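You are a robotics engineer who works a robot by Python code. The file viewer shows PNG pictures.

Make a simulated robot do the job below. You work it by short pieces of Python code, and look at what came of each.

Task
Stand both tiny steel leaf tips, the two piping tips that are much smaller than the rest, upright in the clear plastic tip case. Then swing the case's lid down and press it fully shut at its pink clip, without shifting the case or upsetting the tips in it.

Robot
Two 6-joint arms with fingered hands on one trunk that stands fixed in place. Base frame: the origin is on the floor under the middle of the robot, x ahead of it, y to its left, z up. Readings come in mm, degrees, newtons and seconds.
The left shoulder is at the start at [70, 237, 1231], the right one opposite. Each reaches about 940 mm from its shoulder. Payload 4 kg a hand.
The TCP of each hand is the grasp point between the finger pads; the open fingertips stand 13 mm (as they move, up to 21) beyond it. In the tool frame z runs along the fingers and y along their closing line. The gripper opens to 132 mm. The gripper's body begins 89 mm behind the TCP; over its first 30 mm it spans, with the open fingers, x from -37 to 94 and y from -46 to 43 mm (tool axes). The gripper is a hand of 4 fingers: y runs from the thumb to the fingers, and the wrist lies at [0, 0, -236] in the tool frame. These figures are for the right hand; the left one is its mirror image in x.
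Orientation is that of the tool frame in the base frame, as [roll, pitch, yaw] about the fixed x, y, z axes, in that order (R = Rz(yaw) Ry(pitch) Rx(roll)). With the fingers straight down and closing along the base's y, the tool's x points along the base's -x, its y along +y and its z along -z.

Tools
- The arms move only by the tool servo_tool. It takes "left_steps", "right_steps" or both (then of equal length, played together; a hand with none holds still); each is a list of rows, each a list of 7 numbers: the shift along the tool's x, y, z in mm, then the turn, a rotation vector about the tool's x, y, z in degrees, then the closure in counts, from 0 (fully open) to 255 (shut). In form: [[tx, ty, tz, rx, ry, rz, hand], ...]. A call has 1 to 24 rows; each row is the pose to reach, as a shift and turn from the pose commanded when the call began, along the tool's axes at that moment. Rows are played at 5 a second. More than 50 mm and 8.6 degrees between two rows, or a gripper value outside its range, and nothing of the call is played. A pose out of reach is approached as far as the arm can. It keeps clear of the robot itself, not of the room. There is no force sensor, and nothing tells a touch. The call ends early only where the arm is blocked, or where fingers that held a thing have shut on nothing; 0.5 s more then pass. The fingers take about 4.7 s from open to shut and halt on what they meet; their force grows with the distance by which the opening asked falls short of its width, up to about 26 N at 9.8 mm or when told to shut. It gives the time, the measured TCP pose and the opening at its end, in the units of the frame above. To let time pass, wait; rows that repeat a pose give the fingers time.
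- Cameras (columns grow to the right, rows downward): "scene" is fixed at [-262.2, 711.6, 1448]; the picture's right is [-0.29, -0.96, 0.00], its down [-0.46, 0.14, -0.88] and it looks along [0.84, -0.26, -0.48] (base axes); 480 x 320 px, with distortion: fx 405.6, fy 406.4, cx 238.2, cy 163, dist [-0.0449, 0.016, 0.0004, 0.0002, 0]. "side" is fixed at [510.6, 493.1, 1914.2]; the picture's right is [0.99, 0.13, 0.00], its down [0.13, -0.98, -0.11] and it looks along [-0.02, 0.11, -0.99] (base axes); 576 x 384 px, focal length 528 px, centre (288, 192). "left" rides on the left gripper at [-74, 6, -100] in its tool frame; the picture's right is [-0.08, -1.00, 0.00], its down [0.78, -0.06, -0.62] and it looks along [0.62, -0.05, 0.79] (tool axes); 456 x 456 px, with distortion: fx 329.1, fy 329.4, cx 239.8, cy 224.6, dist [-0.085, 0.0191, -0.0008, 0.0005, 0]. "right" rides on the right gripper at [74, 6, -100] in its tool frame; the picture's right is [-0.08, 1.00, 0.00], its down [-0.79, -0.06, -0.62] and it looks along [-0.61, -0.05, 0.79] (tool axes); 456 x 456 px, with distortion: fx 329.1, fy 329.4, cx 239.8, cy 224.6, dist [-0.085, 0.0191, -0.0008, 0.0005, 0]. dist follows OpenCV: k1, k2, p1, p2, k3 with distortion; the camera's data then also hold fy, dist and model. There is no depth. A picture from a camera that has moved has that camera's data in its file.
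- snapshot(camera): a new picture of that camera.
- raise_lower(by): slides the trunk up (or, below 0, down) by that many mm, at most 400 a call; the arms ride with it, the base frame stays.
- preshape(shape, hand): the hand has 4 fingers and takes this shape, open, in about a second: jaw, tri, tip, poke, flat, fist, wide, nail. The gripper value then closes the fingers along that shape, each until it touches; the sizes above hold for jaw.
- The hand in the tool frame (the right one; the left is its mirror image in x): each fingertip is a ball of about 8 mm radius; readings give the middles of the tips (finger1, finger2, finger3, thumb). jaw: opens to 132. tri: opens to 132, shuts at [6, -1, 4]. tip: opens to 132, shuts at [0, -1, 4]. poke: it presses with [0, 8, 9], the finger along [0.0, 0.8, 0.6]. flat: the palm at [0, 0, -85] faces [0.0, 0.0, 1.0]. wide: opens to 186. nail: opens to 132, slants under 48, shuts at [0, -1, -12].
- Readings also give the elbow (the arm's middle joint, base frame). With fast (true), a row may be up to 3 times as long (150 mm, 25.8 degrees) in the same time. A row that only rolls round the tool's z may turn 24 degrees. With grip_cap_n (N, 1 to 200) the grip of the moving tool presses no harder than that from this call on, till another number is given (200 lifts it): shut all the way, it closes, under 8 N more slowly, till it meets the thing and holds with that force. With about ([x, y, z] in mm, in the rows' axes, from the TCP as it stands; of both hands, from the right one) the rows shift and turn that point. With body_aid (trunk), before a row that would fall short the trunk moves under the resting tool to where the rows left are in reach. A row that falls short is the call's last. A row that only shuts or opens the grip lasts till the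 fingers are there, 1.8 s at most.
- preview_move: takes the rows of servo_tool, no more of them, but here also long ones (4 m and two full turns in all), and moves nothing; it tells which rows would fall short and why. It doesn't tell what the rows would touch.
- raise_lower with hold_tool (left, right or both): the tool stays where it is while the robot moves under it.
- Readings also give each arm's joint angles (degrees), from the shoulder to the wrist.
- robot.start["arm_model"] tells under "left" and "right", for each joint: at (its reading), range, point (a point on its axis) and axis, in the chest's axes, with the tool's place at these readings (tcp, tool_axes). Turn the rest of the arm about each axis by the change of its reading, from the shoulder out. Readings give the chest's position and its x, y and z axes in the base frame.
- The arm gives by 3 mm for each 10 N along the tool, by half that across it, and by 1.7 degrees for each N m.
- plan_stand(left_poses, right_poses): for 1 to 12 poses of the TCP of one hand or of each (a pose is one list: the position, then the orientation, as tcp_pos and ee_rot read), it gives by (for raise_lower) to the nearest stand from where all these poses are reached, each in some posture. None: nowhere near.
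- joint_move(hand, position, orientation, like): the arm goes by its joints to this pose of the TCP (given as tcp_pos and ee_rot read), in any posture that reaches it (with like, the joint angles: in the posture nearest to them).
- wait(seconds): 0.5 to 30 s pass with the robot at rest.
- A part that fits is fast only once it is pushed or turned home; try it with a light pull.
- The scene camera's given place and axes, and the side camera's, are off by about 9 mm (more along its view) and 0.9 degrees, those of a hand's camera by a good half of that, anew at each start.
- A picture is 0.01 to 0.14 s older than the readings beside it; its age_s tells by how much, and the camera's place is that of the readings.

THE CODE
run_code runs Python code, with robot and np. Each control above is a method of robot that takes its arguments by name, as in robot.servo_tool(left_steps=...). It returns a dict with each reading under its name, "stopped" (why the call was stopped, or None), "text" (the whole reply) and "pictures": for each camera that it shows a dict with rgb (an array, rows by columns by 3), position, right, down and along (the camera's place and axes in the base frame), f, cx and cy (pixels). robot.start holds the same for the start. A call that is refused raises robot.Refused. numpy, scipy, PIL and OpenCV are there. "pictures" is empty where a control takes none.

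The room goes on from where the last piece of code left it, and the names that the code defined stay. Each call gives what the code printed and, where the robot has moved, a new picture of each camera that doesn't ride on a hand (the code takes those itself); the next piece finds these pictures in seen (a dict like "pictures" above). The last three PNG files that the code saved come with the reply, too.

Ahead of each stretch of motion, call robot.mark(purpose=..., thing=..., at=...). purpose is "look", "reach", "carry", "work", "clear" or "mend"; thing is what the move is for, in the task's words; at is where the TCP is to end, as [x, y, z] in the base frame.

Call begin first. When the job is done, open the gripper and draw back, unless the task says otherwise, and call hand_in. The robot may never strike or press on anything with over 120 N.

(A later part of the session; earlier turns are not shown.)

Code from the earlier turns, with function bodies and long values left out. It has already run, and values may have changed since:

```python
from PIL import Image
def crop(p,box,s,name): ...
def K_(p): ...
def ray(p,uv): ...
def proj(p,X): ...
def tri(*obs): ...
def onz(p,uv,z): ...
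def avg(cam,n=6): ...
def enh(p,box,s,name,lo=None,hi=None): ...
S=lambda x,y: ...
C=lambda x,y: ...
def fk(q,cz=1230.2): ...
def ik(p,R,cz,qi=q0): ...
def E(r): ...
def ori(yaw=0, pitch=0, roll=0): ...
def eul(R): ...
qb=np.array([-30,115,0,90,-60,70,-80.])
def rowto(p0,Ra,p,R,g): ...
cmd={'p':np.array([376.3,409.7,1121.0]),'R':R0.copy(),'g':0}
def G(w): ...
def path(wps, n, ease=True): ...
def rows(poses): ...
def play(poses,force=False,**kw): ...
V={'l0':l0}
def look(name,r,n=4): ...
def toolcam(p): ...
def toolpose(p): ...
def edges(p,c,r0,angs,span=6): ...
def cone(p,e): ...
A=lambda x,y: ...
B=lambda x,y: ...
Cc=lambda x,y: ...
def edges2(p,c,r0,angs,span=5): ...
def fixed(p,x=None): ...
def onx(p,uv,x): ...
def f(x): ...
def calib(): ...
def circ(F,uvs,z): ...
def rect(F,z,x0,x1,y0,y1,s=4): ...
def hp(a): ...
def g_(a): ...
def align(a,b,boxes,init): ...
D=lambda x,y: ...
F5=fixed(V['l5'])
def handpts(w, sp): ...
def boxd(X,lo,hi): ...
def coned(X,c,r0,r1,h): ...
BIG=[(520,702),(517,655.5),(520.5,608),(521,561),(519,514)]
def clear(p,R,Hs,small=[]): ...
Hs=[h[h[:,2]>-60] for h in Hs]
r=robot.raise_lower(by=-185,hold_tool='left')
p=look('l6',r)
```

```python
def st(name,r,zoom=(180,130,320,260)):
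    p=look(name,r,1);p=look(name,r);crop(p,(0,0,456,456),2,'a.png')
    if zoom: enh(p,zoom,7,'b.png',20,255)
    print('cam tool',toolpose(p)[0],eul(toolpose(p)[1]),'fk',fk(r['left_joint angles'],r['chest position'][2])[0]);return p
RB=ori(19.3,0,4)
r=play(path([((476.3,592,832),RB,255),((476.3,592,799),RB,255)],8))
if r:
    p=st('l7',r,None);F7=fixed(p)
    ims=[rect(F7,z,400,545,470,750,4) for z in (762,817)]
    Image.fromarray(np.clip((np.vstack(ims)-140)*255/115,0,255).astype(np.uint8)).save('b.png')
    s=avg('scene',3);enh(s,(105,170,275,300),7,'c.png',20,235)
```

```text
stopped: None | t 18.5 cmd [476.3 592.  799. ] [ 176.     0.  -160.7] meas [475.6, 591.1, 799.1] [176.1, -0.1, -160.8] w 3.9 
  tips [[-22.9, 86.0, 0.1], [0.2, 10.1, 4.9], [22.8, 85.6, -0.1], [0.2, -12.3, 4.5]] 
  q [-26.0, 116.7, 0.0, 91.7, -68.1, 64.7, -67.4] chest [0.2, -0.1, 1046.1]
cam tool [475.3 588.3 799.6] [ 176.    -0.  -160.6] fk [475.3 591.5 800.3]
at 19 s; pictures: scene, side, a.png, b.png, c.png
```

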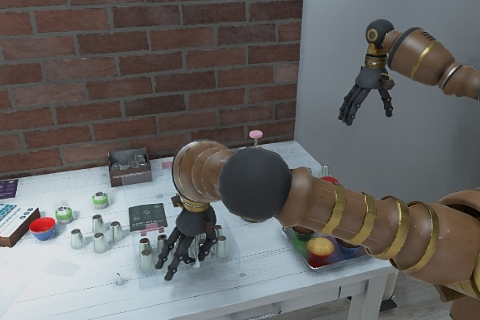

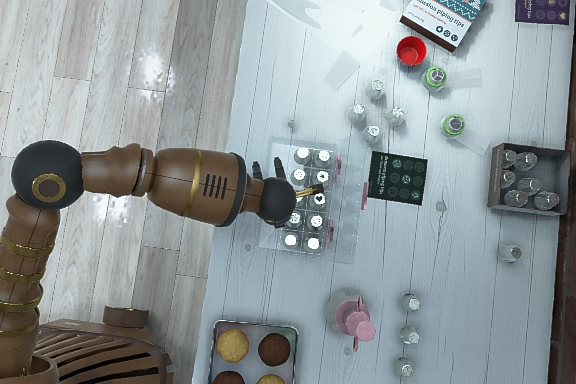

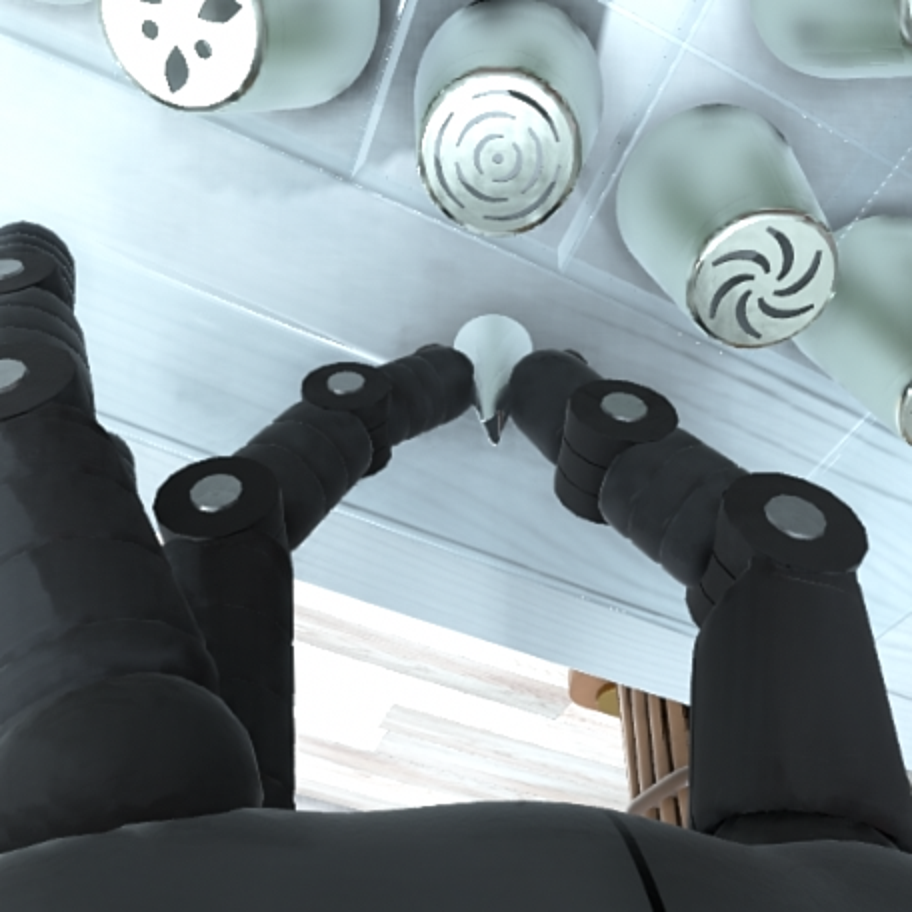

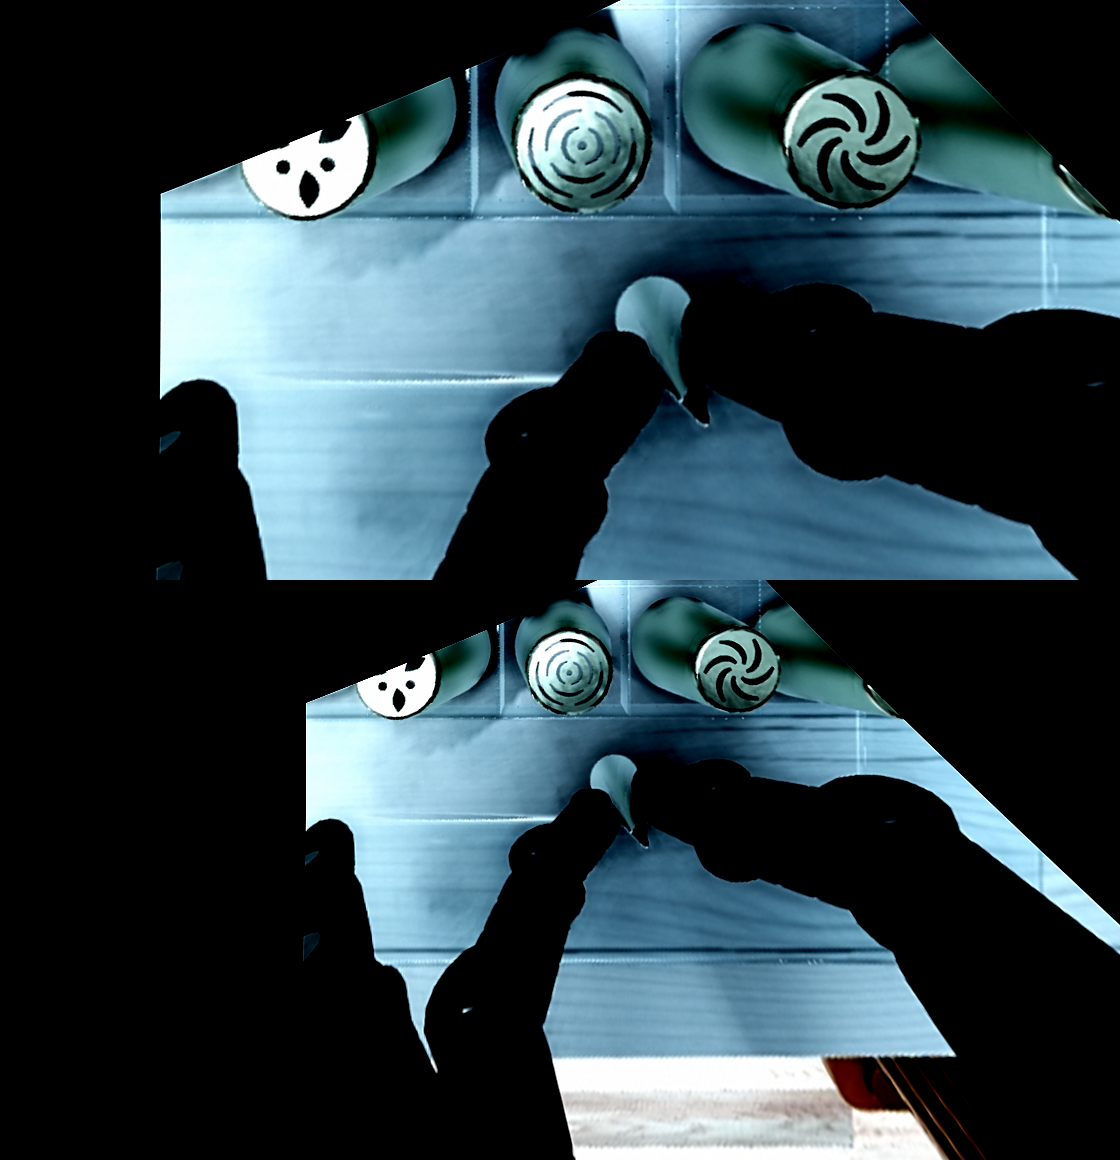

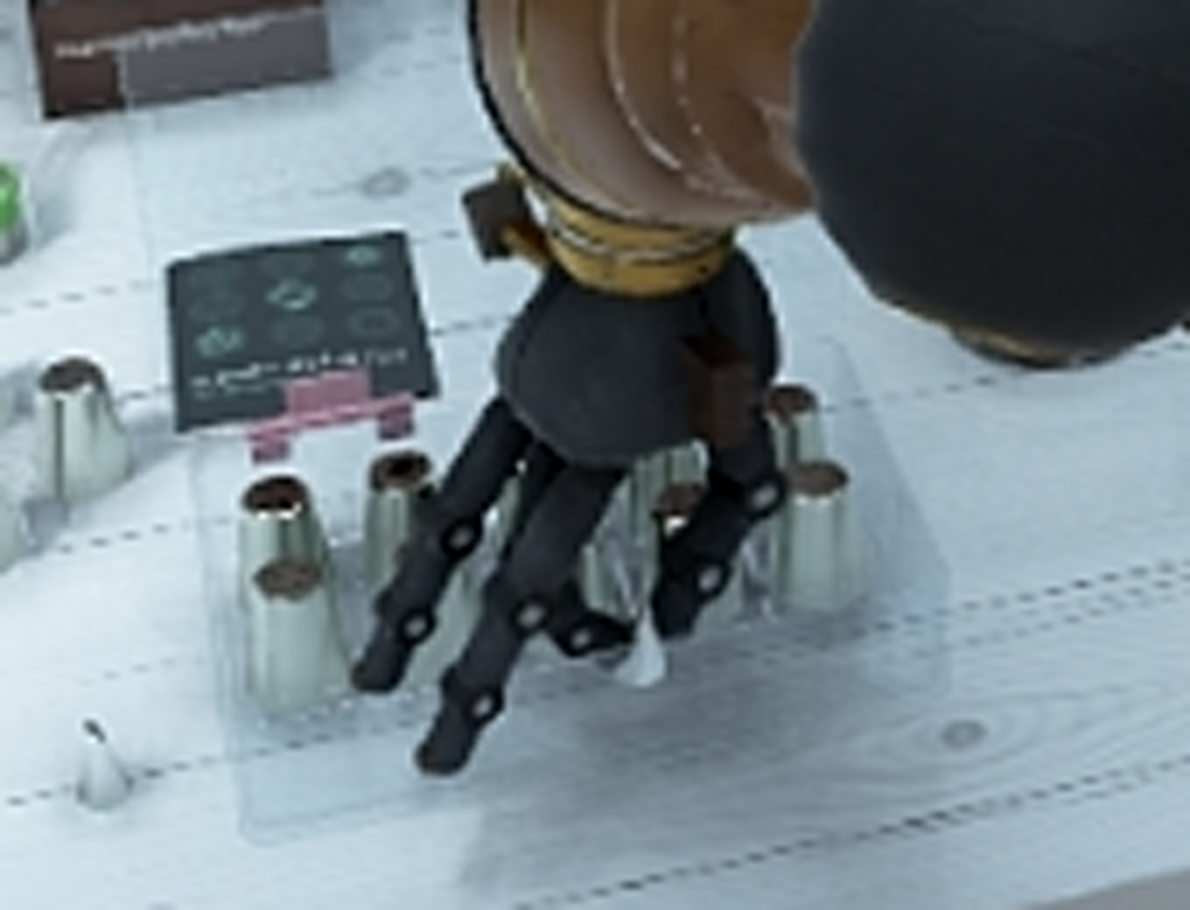

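```python
RB=ori(19,0,3)
r=play(path([((476.0,592,782.7),RB,255)],5))
if r:
    p=st('l8',r)
    s=avg('scene',3);enh(s,(105,170,275,300),7,'c.png',20,235)
```

```text
stopped: None | t 19.8 cmd [476.  592.  782.7] [ 177.    0. -161.] meas [475.3, 592.6, 784.5] [176.9, 0.0, -160.9] w 3.8 
  tips [[-22.9, 86.0, 0.1], [0.3, 11.0, 6.4], [22.8, 85.6, -0.1], [0.2, -12.3, 4.5]] 
  q [-28.1, 116.5, 0.0, 91.1, -67.4, 62.5, -68.1] chest [-0.2, -0.4, 1046.2]
cam tool [477.1 590.6 784.8] [ 176.7    0.1 -160.7] fk [475.8 592.4 785.6]
at 20 s; pictures: scene, side, a.png, b.png, c.png
```

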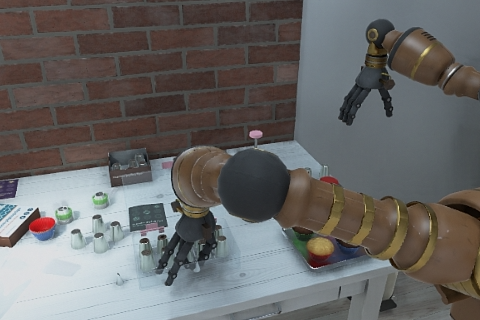

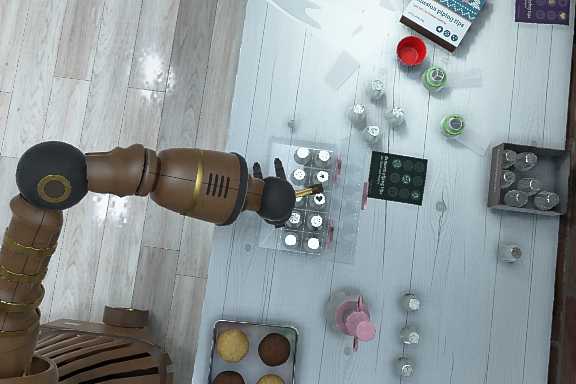

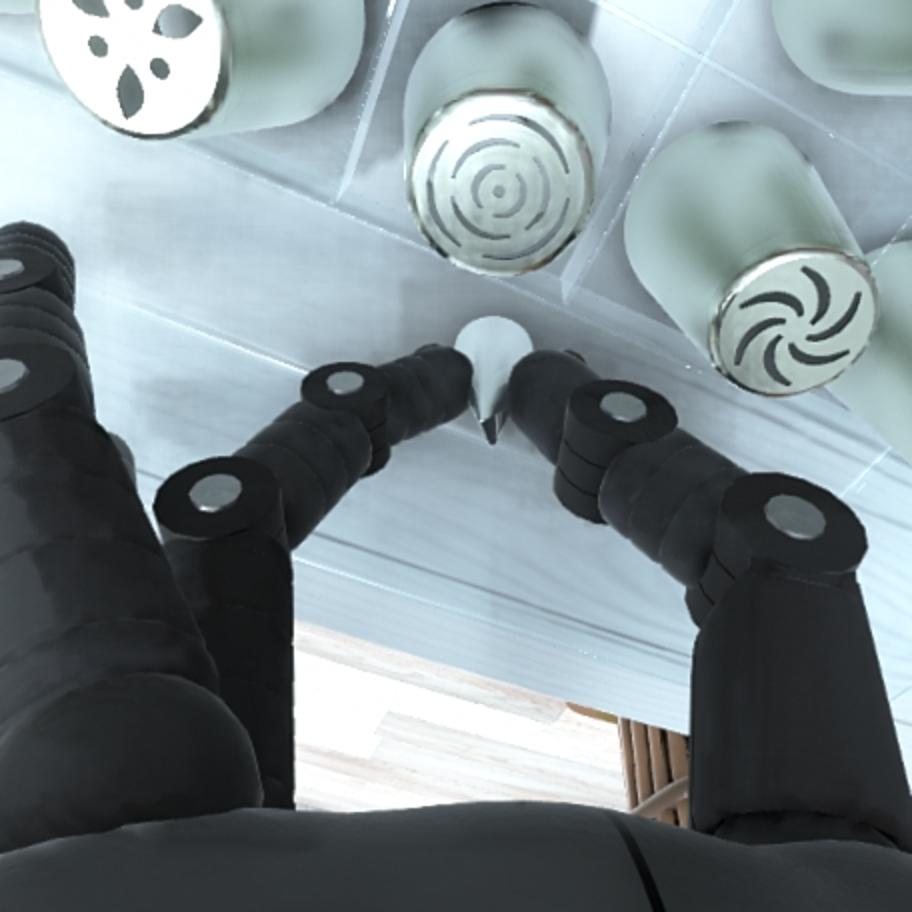

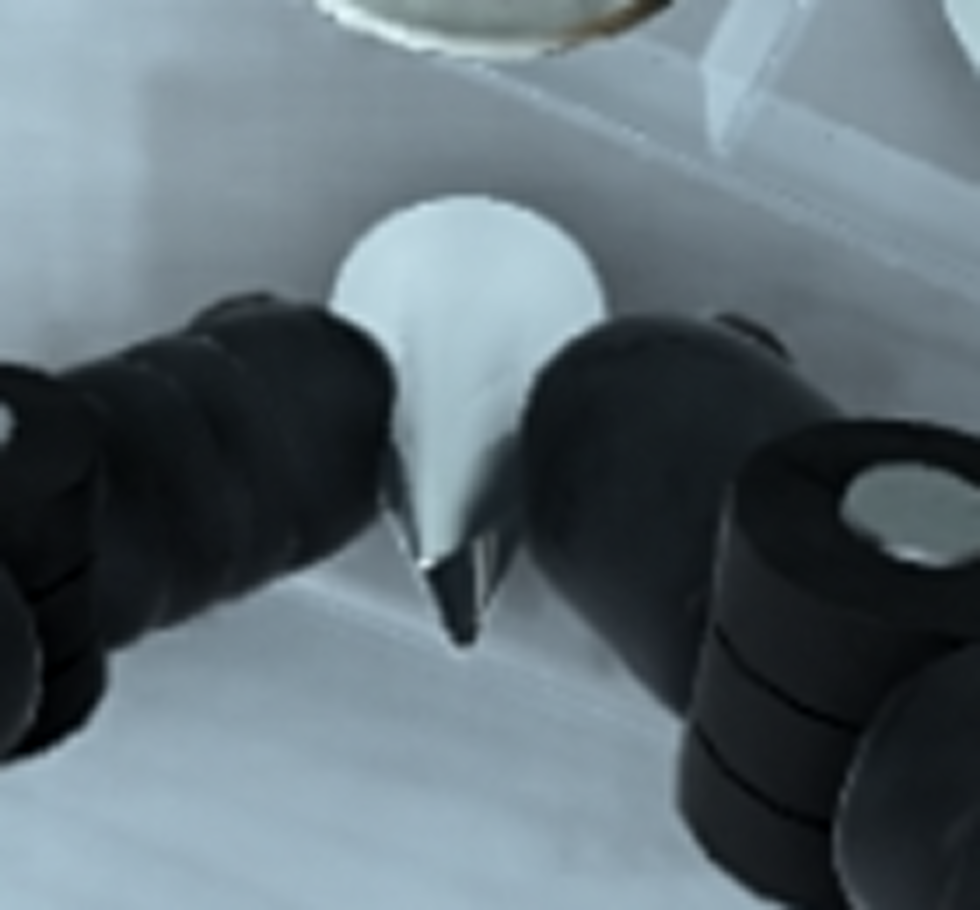

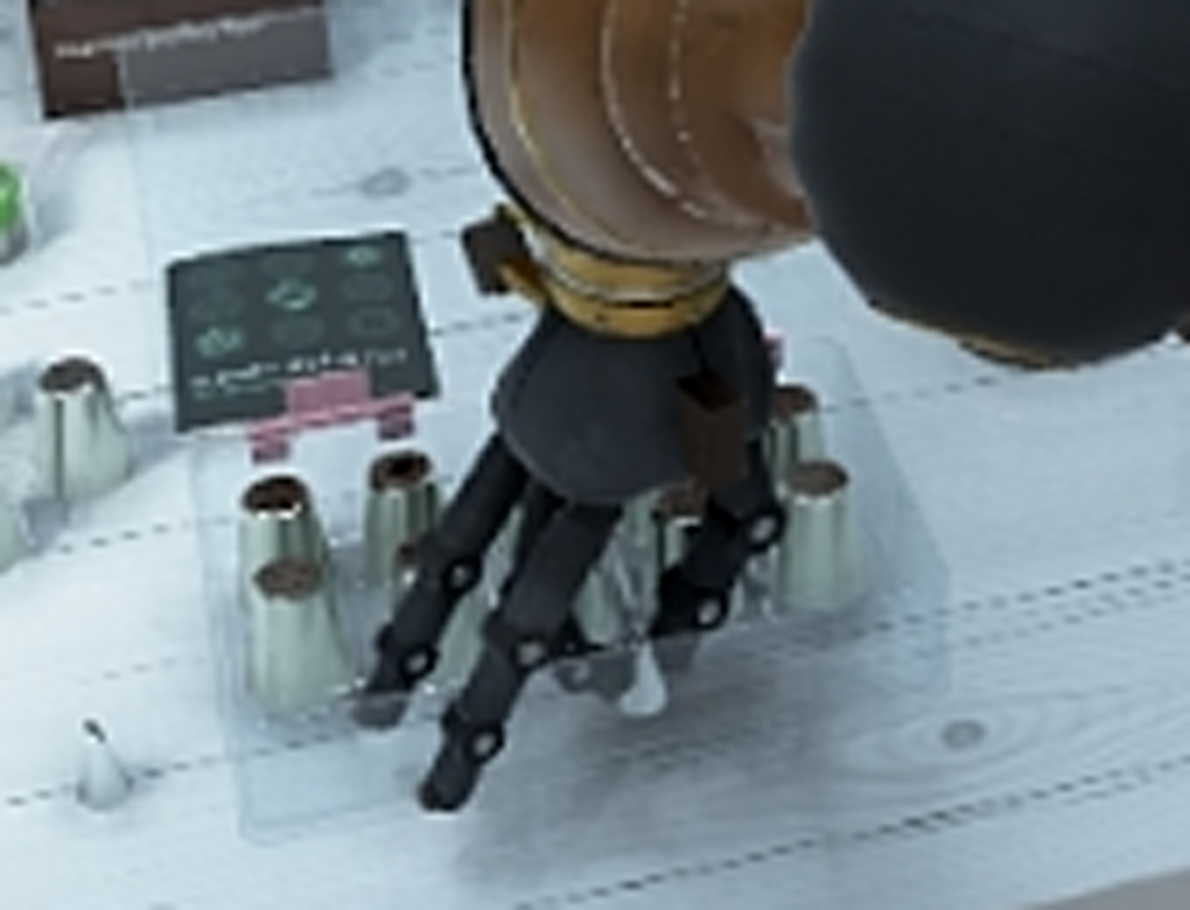

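```python
robot.mark(purpose='clear',thing='tiny steel leaf tip (near one)',at=[476,592,860])
pt=cmd['p']+[0,0,1.0]
r=play([(pt,RB,218),(pt,RB,218)])
if r:
    p=st('l9',r)
    s=avg('scene',3);enh(s,(105,170,275,300),7,'c.png',20,235)
```

```text
stopped: None | t 20.8 cmd [476.  592.  783.7] [ 177.    0. -161.] meas [476.1, 591.5, 784.3] [176.9, 0.0, -160.9] w 20.3 
  tips [[-23.4, 95.6, -6.3], [0.0, 18.7, 4.8], [23.0, 95.1, -5.8], [-0.4, -19.4, 2.4]] 
  q [-28.2, 116.6, 0.0, 91.2, -67.4, 62.4, -67.9] chest [-0.0, -0.1, 1046.1]
cam tool [476.  590.6 783.5] [ 176.8   -0.  -160.6] fk [475.8 591.8 785.1]
at 21 s; pictures: scene, side, a.png, b.png, c.png
```

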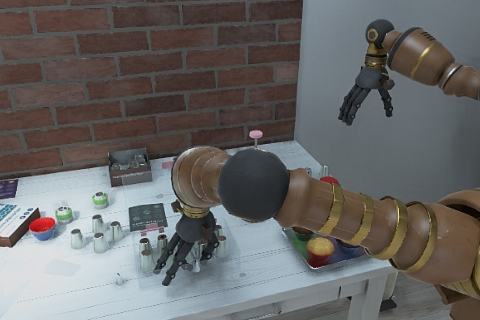

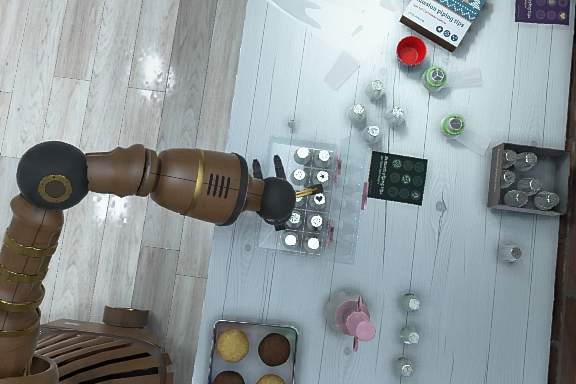

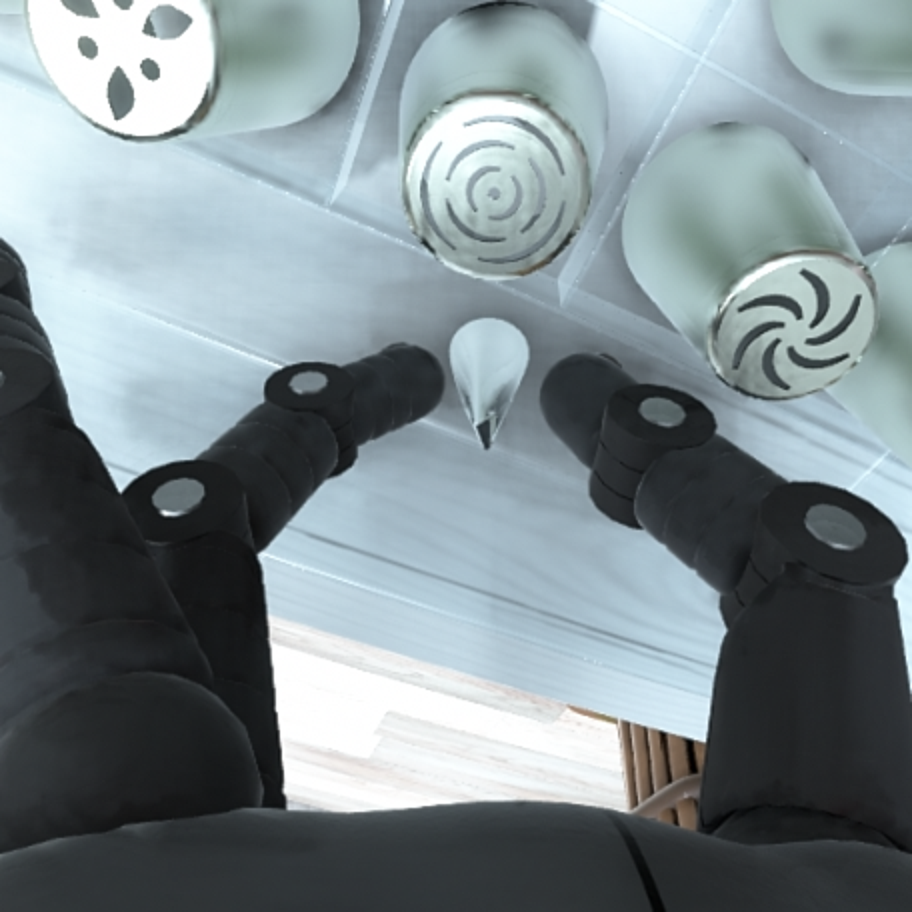

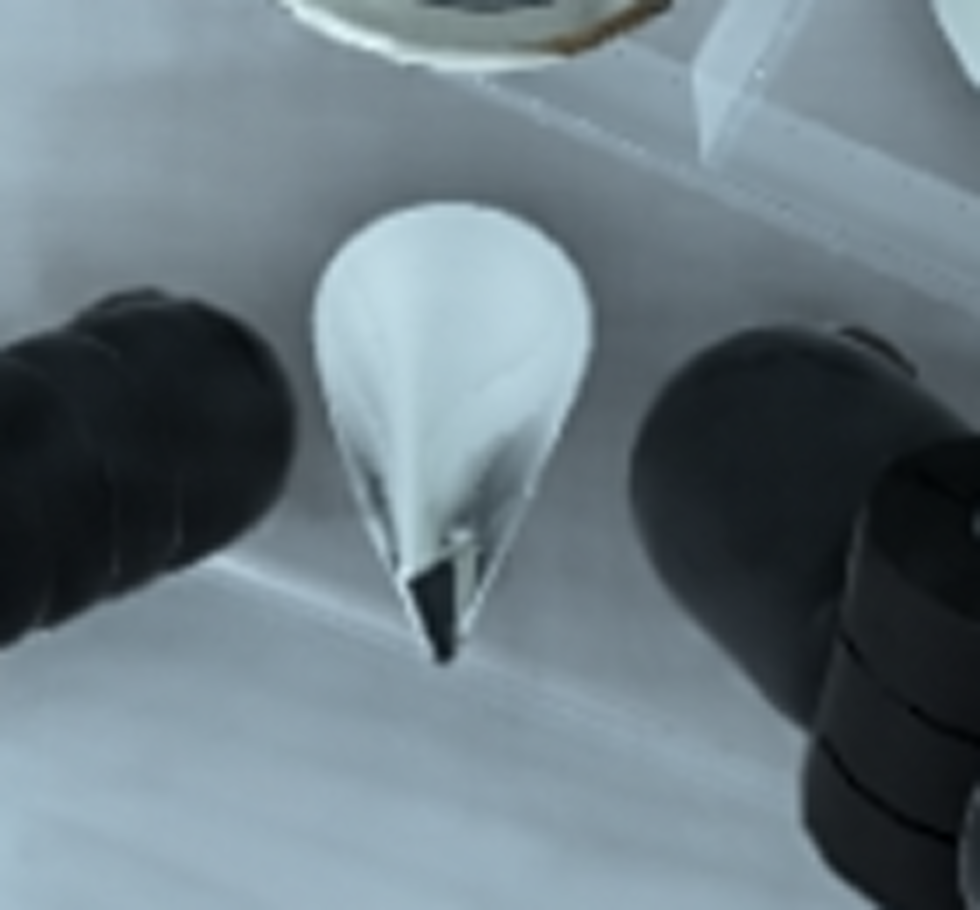

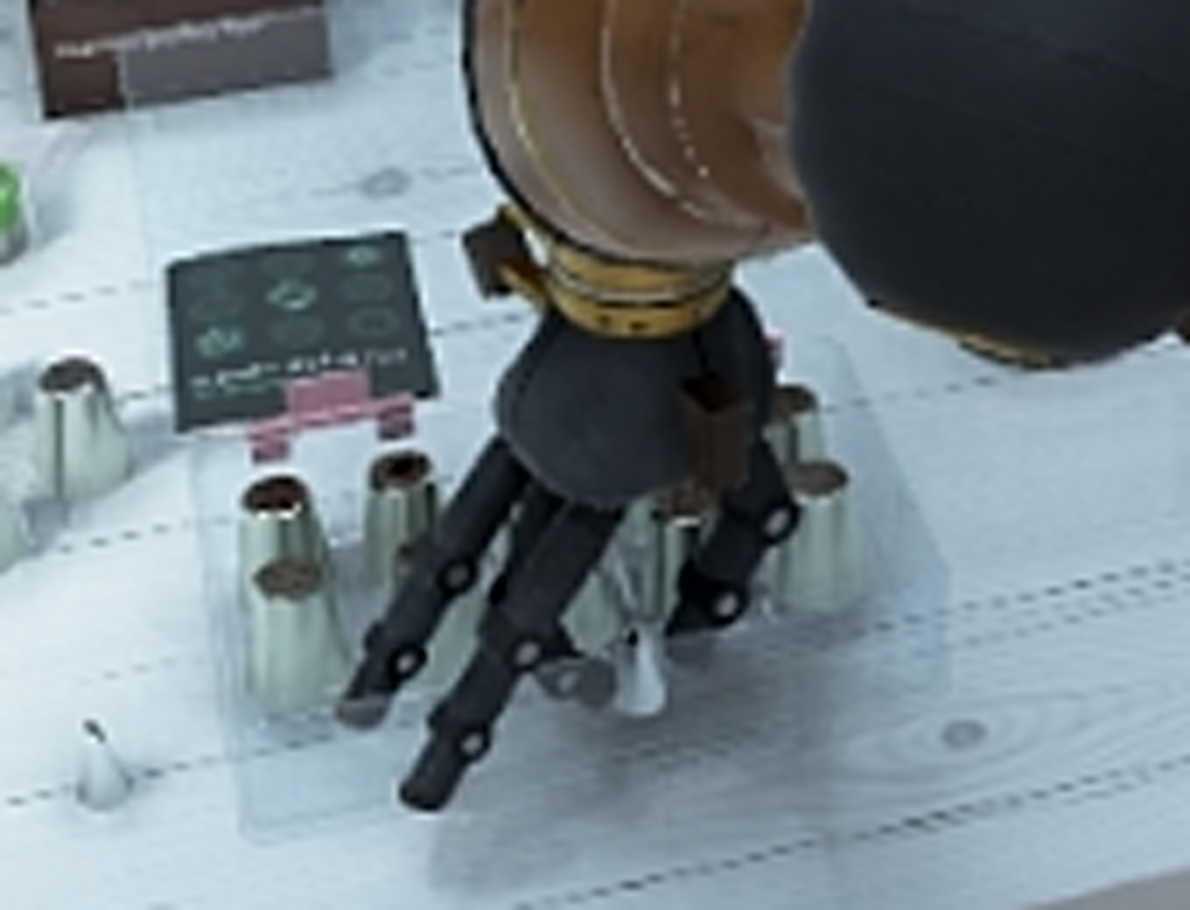

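```python
F9=fixed(V['l9']);D=lambda x,y:(180+x/7-.5,130+y/7-.5)
print('B',circ(F9,[D(*u) for u in [(313,330),(320,280),(350,238),(400,208),(455,200),(515,212),(560,243),(588,287),(594,330)]],762))
robot.mark(purpose='clear',thing='tiny steel leaf tip (near one)',at=[476,592,846])
ps=path([((476,592,822),RB,218),((476,596,852),ori(21,0,3),218),((481,680,872),ori(55,0,1),205),((486,760,856),ori(86),194),((486.5,770.5,826),ori(90),194)],22)
for p_,R_,g in ps: print(p_,eul(R_),round(g))
print(robot.preview_move(left_steps=rows(ps))['text'])
print(ik(np.array([486.5,770.5,826]),ori(90),1046,qb),ik(np.array([486.5,770.5,781]),ori(90),1046,qb))
print(robot.preview_move(left_steps=rows(ps[1::2]+[((486.5,770.5,780),ori(90),194),((486.5,770.5,856),ori(90),194),((476,660,856),ori(161),194),((476,660,783),ori(161,0,3),194)]))['text'])
Hs=[handpts(4,86),handpts(21,96)]
for y in (650,655,660,665): print(y,clear(np.array([476,y,784]),ori(161,0,3),Hs,[(476,591)]))
```

```text
B [474.35, 591.72, 9.1]
[476.  592.  790.7] [ 177.    0. -161.] 218
[476. 592. 800.] [ 177.    0. -161.] 218
[476.  592.  811.5] [ 177.    0. -161.] 218
[476.  592.1 825.5] [ 177.     0.  -160.8] 218
[476.  593.9 843.9] [ 177.     0.  -159.7] 218
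[476.  597.4 853.9] [ 177.1    0.  -157.4] 217
[476.3 604.5 858.9] [ 177.4    0.1 -152.7] 216
[476.9 615.5 863.4] [ 177.7    0.1 -147.6] 214
[477.8 629.9 867. ] [ 178.     0.1 -142.2] 212
[478.9 646.3 869.7] [ 178.3    0.1 -136.7] 209
[479.9 663.1 871.4] [ 178.6    0.1 -131.1] 207
[480.9 678.7 872. ] [ 179.     0.  -125.5] 205
[481.8 693.3 871.6] [ 179.2    0.  -120. ] 203
[482.8 708.6 870.3] [ 179.3    0.1 -114.6] 201
[483.8 723.3 868.2] [ 179.5    0.1 -109.5] 200
[484.6 736.4 865.3] [ 179.7    0.1 -104.8] 198
[485.3 747.2 862.1] [ 179.8    0.  -100.4] 196
[485.8 755.6 858.5] [179.9   0.  -96.4] 195
[486.1 761.6 854.4] [-180.     0.   -93.5] 194
[486.3 765.7 844.7] [-180.    0.  -92.] 194
[486.4 768.6 834. ] [-180.     0.   -90.9] 194
[486.5 770.5 826. ] [-180.    0.  -90.] 194
every row is in reach
left fingertips at the last pose, as now bent (base frame): [[391.0, 793.0, 833.0], [468.0, 770.0, 822.0], [391.0, 747.0, 833.0], [505.0, 770.0, 824.0]]
(array([-53.8, 122.9,   0. ,  41.3, -31.2,  73.1, -41.2]), 0.0) (array([-60.2, 123.1,   0. ,  41.1, -26.5,  68.5, -42.8]), 0.0)
every row is in reach
left fingertips at the last pose, as now bent (base frame): [[423.0, 577.0, 795.0], [470.0, 642.0, 780.0], [467.0, 562.0, 795.0], [482.0, 677.0, 780.0]]
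650 {'front': 2.8, 'ends': 15.6, 'div': 4.3, 'big': 9.6, 'small': 11.3}
655 {'front': 2.8, 'ends': 10.9, 'div': 4.3, 'big': 8.5, 'small': 7.2}
660 {'front': 2.8, 'ends': 6.5, 'div': 4.3, 'big': 7.8, 'small': 3.3}
665 {'front': 2.8, 'ends': 2.3, 'div': 4.3, 'big': 7.7, 'small': 0.2}
at 21 s; pictures: scene, side
```

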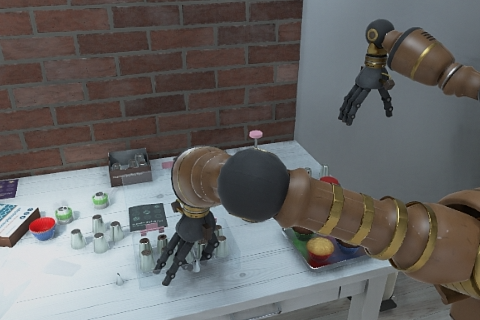

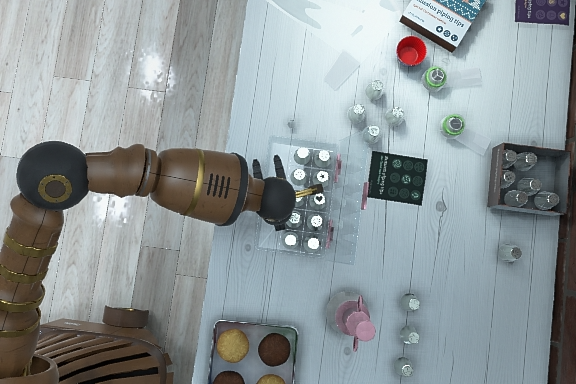

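```python
robot.mark(purpose='clear',thing='tiny steel leaf tip (near one)',at=[476,593,846])
r=play([((476,592,z),RB,218) for z in (791,804,824)]+[((476,593,846),RB,218)])
robot.mark(purpose='reach',thing='tiny steel leaf tip (far one)',at=[487,770,781])
r=play(path([((481,680,870),ori(55,0,1),205),((486,760,856),ori(86),194),((486.5,770.5,826),ori(90),194)],15))
if r:
    p=st('m1',r,(180,100,320,230))
    s=avg('scene',3);enh(s,(85,170,255,300),7,'c.png',20,235)
```

```text
stopped: None | t 22.1 cmd [476. 593. 846.] [ 177.    0. -161.] meas [474.7, 591.4, 844.4] [176.8, 0.0, -160.8] w 19.8 
  tips [[-23.7, 102.0, -12.4], [0.1, 16.8, 5.2], [22.8, 102.0, -12.1], [-0.4, -19.4, 2.4]] 
  q [-19.3, 116.2, 0.0, 91.4, -67.4, 71.1, -68.4] chest [-0.0, -0.0, 1046.1]
stopped: None | t 25.7 cmd [486.5 770.5 826. ] [-180.    0.  -90.] meas [486.5, 768.5, 828.6] [179.7, -0.1, -90.1] w 29.7 
  tips [[-23.7, 102.0, -12.4], [0.5, 22.7, 4.7], [22.8, 102.0, -12.1], [-0.1, -24.3, 5.1]] 
  q [-53.2, 122.9, 0.0, 41.5, -31.7, 73.4, -41.0] chest [0.1, -0.1, 1046.1]
cam tool [486.8 768.3 828.2] [179.8  -0.1 -89.8] fk [486.1 770.1 829.3]
at 26 s; pictures: scene, side, a.png, b.png, c.png
```

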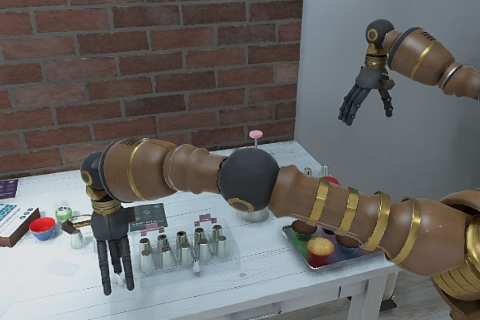

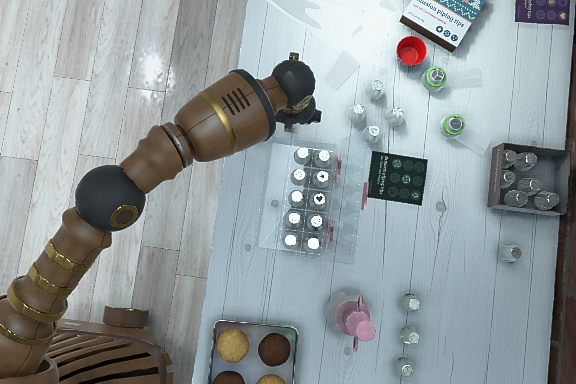

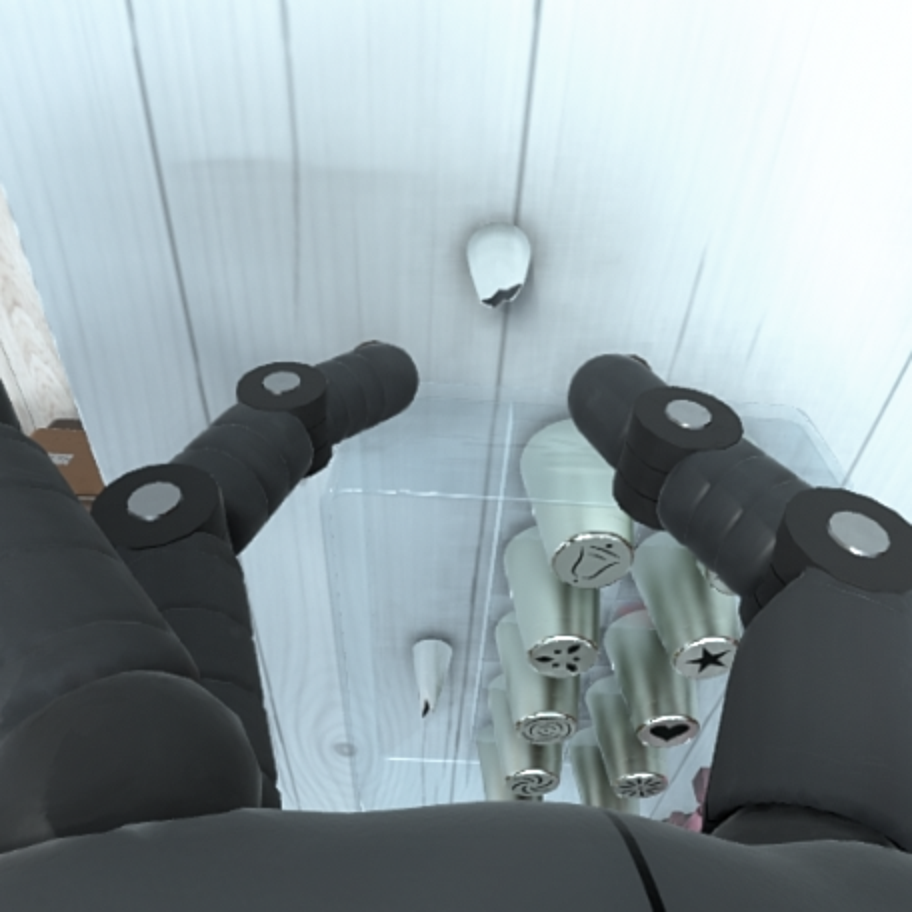

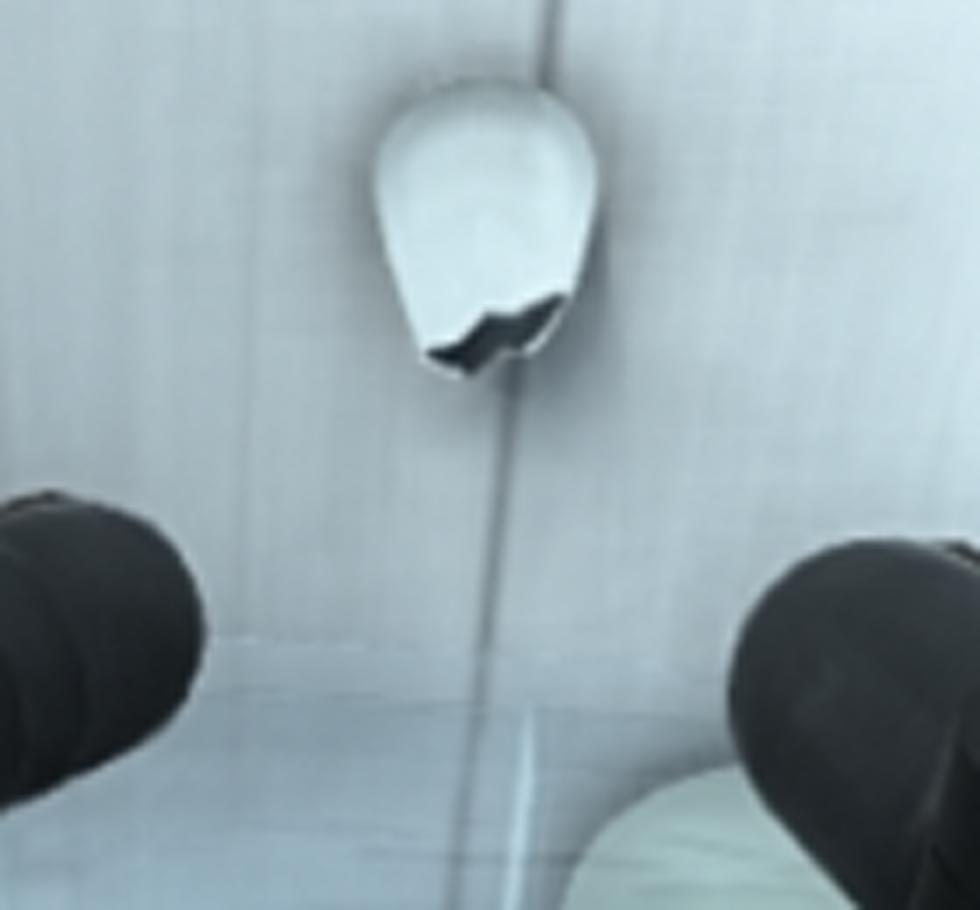

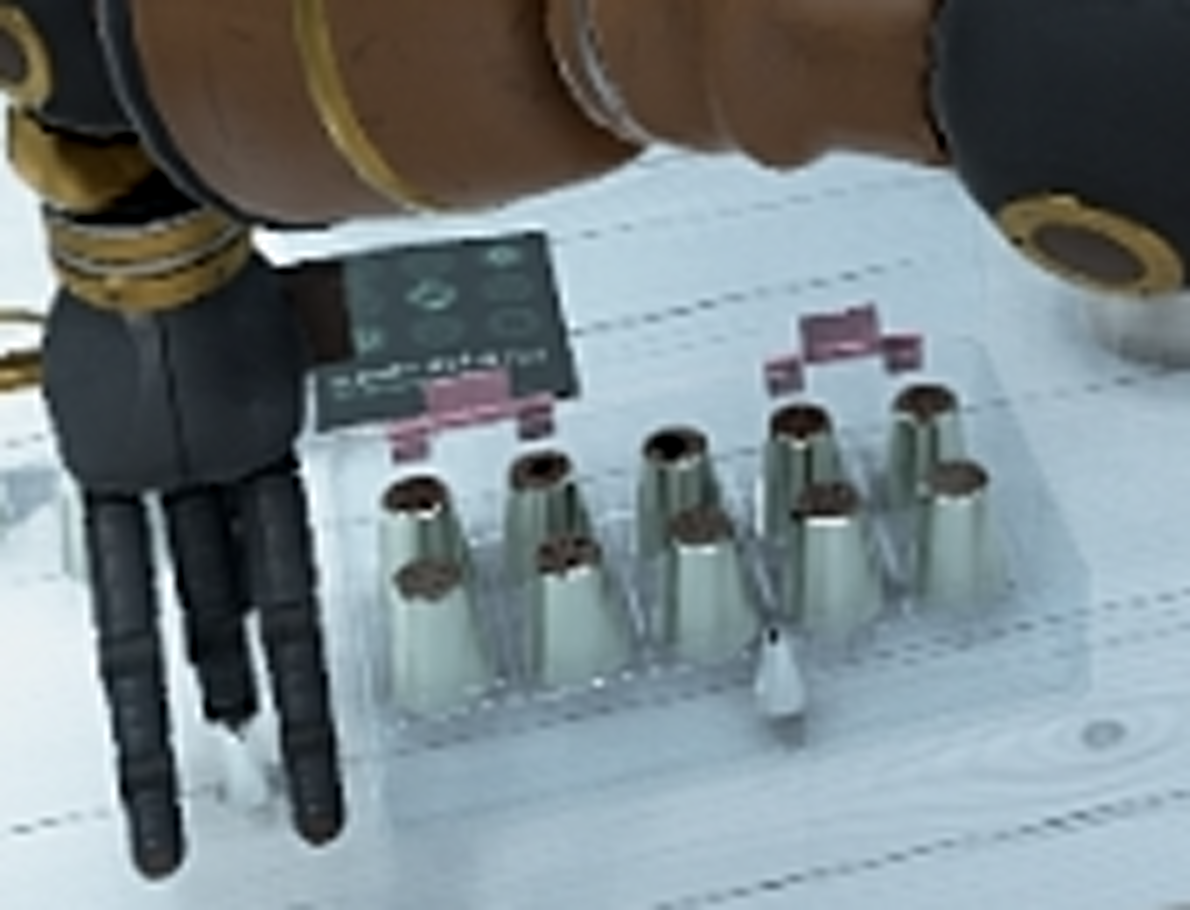

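```python
M1=fixed(V['m1']);D=lambda x,y:(180+x/7-.5,100+y/7-.5)
em=[D(*u) for u in [(374,185),(378,145),(400,110),(440,86),(485,78),(530,86),(570,108),(593,142),(600,182)]]
for z in (758,760,762): print(z,circ(M1,em,z),'groove',onz(M1,D(548,40),z),'B',onz(M1,(432/2,640/2),z+2))
a,b=onz(M1,D(428,355),788),onz(M1,D(567,296),788);print(a,b,np.degrees(np.arctan2(*(b-a)[1::-1])))
a,b=onz(M1,D(465,376),792),onz(M1,D(528,352),792);print(a,b,np.degrees(np.arctan2(*(b-a)[1::-1])))
for z in (811,814,817): print(z,onz(M1,(340/2,491/2),z),onz(M1,(520/2,500/2),z),onz(M1,(332/2,560/2),z),onz(M1,(352/2,740/2),z))
print(tri((M1,(547/2-.5,728/2-.5)),(F9,(494/2-.5,194/2-.5)),(F5,(486/2-.5,83/2-.5))),tri((M1,(562/2-.5,656/2-.5)),(F9,(121/2-.5,36/2-.5))))
def clear(p,R,Hs,small=[]):
    X=np.vstack(Hs)@R.T+p
    d={'front':boxd(X,(444.3,485,700),(449.5,730,815)),'ends':min(boxd(X,(444.3,484,700),(597,489,815)),boxd(X,(444.3,724.5,700),(597,730.5,815))),'div':boxd(X,(496,486,700),(499,728,778)),'big':min(coned(X,c,19,12,46) for c in BIG)}
    if small: d['small']=min(coned(X,c,9,3,33) for c in small)
    return {k:round(float(v),1) for k,v in d.items()}
c=circ(M1,em,760)
for yaw in (30,40,50,55,60,70,90,100,105,110,115,120): print(yaw,clear(np.array([c[0],c[1],781]),ori(yaw),[handpts(4,86),handpts(30,102)]))
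```

```text
758 [489.01, 771.47, 9.21] groove [492.7 783.8 758. ] B [476.7 592.5 760. ]
760 [488.89, 772.25, 9.11] groove [492.5 784.5 760. ] B [476.7 595.3 762. ]
762 [488.78, 773.03, 9.01] groove [492.3 785.1 762. ] B [476.7 598.2 764. ]
[484.4 770.8 788. ] [493.6 776.  788. ] 29.451435408225553
[486.9 771.4 792. ] [491.  773.5 792. ] 27.361933977902744
811 [451.6 726.1 811. ] [498.  726.8 811. ] [447.8 699.5 811. ] [448.5 596.6 811. ]
814 [452.2 728.9 814. ] [497.6 729.6 814. ] [448.6 702.9 814. ] [449.3 602.4 814. ]
817 [452.9 731.6 817. ] [497.1 732.3 817. ] [449.3 706.3 817. ] [450.  608.2 817. ]
(array([521.2, 609.2, 809.2]), [1.0, 0.7, 0.7]) (array([519.9, 656.4, 808.9]), [0.3, 0.3])
30 {'front': 44.2, 'ends': -3.0, 'div': 12.5, 'big': 13.4}
40 {'front': 46.6, 'ends': -1.3, 'div': 15.4, 'big': 13.8}
50 {'front': 49.0, 'ends': 1.2, 'div': 19.7, 'big': 17.3}
55 {'front': 46.6, 'ends': 2.8, 'div': 22.1, 'big': 20.4}
60 {'front': 42.0, 'ends': 5.0, 'div': 24.4, 'big': 24.1}
70 {'front': 32.6, 'ends': 11.9, 'div': 28.7, 'big': 31.8}
90 {'front': 14.4, 'ends': 14.1, 'div': 35.0, 'big': 44.3}
100 {'front': 8.1, 'ends': 8.1, 'div': 37.4, 'big': 48.4}
105 {'front': 4.2, 'ends': 4.0, 'div': 36.9, 'big': 49.8}
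110 {'front': 0.3, 'ends': 0.3, 'div': 36.0, 'big': 50.9}
115 {'front': -1.5, 'ends': -0.9, 'div': 35.1, 'big': 52.1}
120 {'front': -2.4, 'ends': -1.1, 'div': 33.8, 'big': 50.8}
at 26 s; pictures: none, as the robot has not moved
```

```python
robot.mark(purpose='reach',thing='tiny steel leaf tip (far one)',at=[488,773,781])
r=play(path([((487.9,774.0,780.0),ori(98),196)],6))
if r:
    p=st('m2',r)
```

```text
stopped: None | t 27.3 cmd [487.9 774.  780. ] [180.   0. -82.] meas [487.2, 772.8, 779.6] [-179.9, 0.0, -82.0] w 29.7 
  tips [[-23.7, 102.0, -12.4], [0.5, 22.7, 4.7], [22.8, 102.0, -12.1], [-0.1, -24.3, 5.1]] 
  q [-61.7, 123.4, 0.0, 39.5, -25.1, 68.9, -35.8] chest [-0.0, -0.0, 1046.1]
cam tool [488.2 771.3 779.1] [179.9  -0.1 -82. ] fk [487.7 773.2 780.2]
at 27 s; pictures: scene, side, a.png, b.png
```

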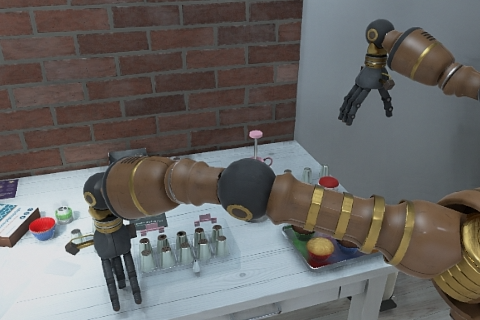

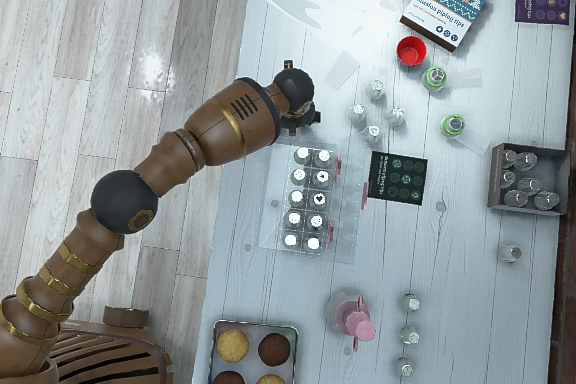

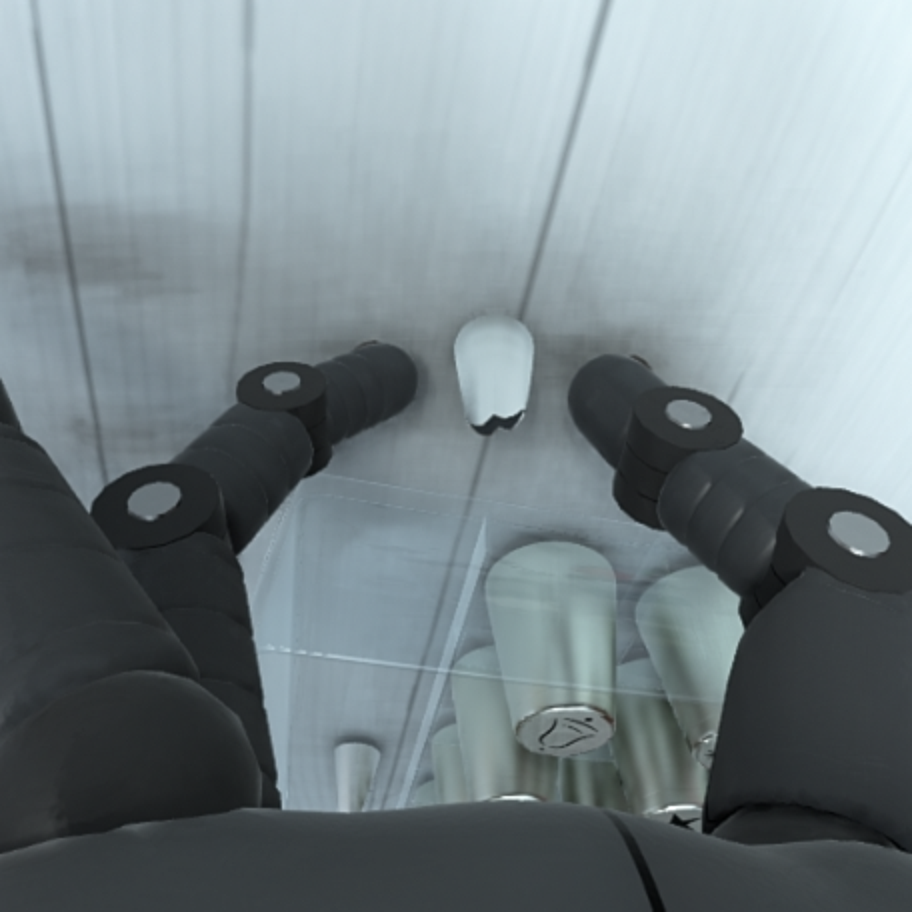

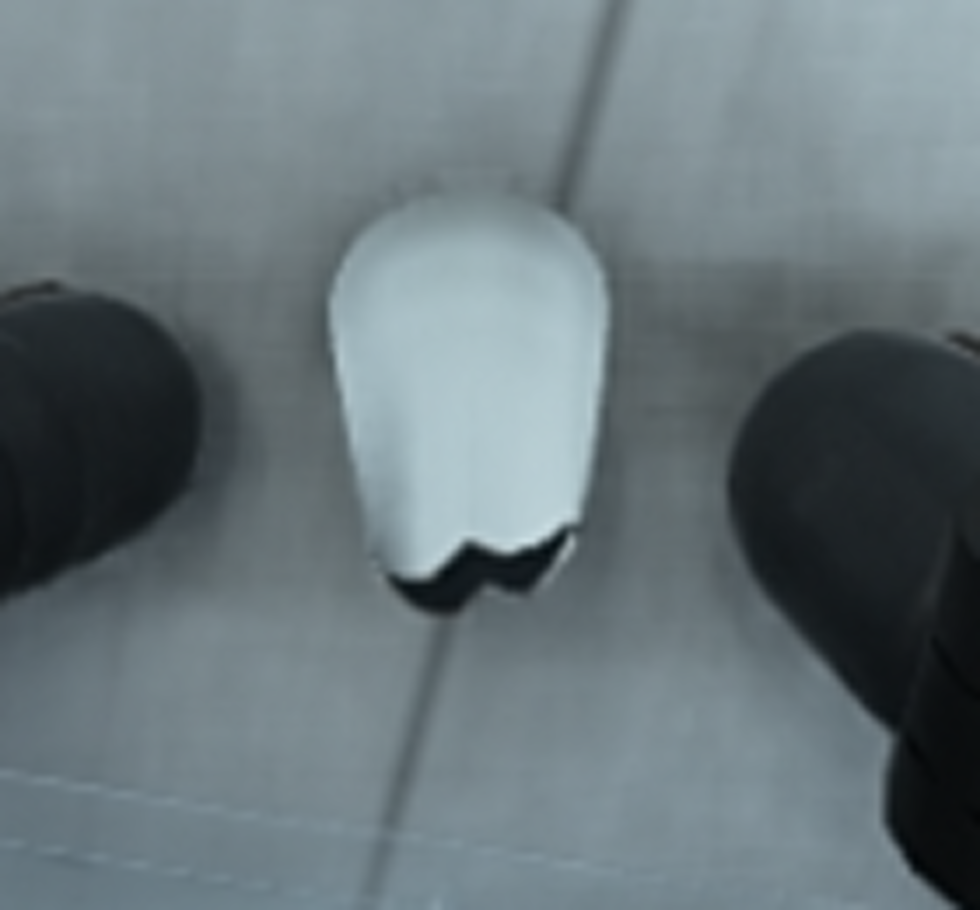

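```python
pt=cmd['p']+cmd['R']@np.array([-0.4,0,0])
r=play([(pt,cmd['R'],255),(pt,cmd['R'],255)],grip_cap_n=5)
if r: p=st('m3',r)
```

```text
stopped: None | t 29.0 cmd [487.8 774.4 780. ] [180.   0. -82.] meas [488.1, 773.0, 777.4] [-179.9, 0.0, -82.2] w 9.2 
  tips [[-22.3, 93.2, -4.0], [-0.1, 11.3, 4.8], [23.2, 92.5, -3.9], [0.2, -14.0, 3.7]] 
  q [-61.8, 123.3, 0.0, 39.3, -24.9, 68.9, -36.0] chest [0.1, -0.0, 1046.1]
cam tool [487.3 772.7 779.3] [-180.   -0.  -82.] fk [487.2 774.2 780. ]
at 29 s; pictures: scene, side, a.png, b.png
```

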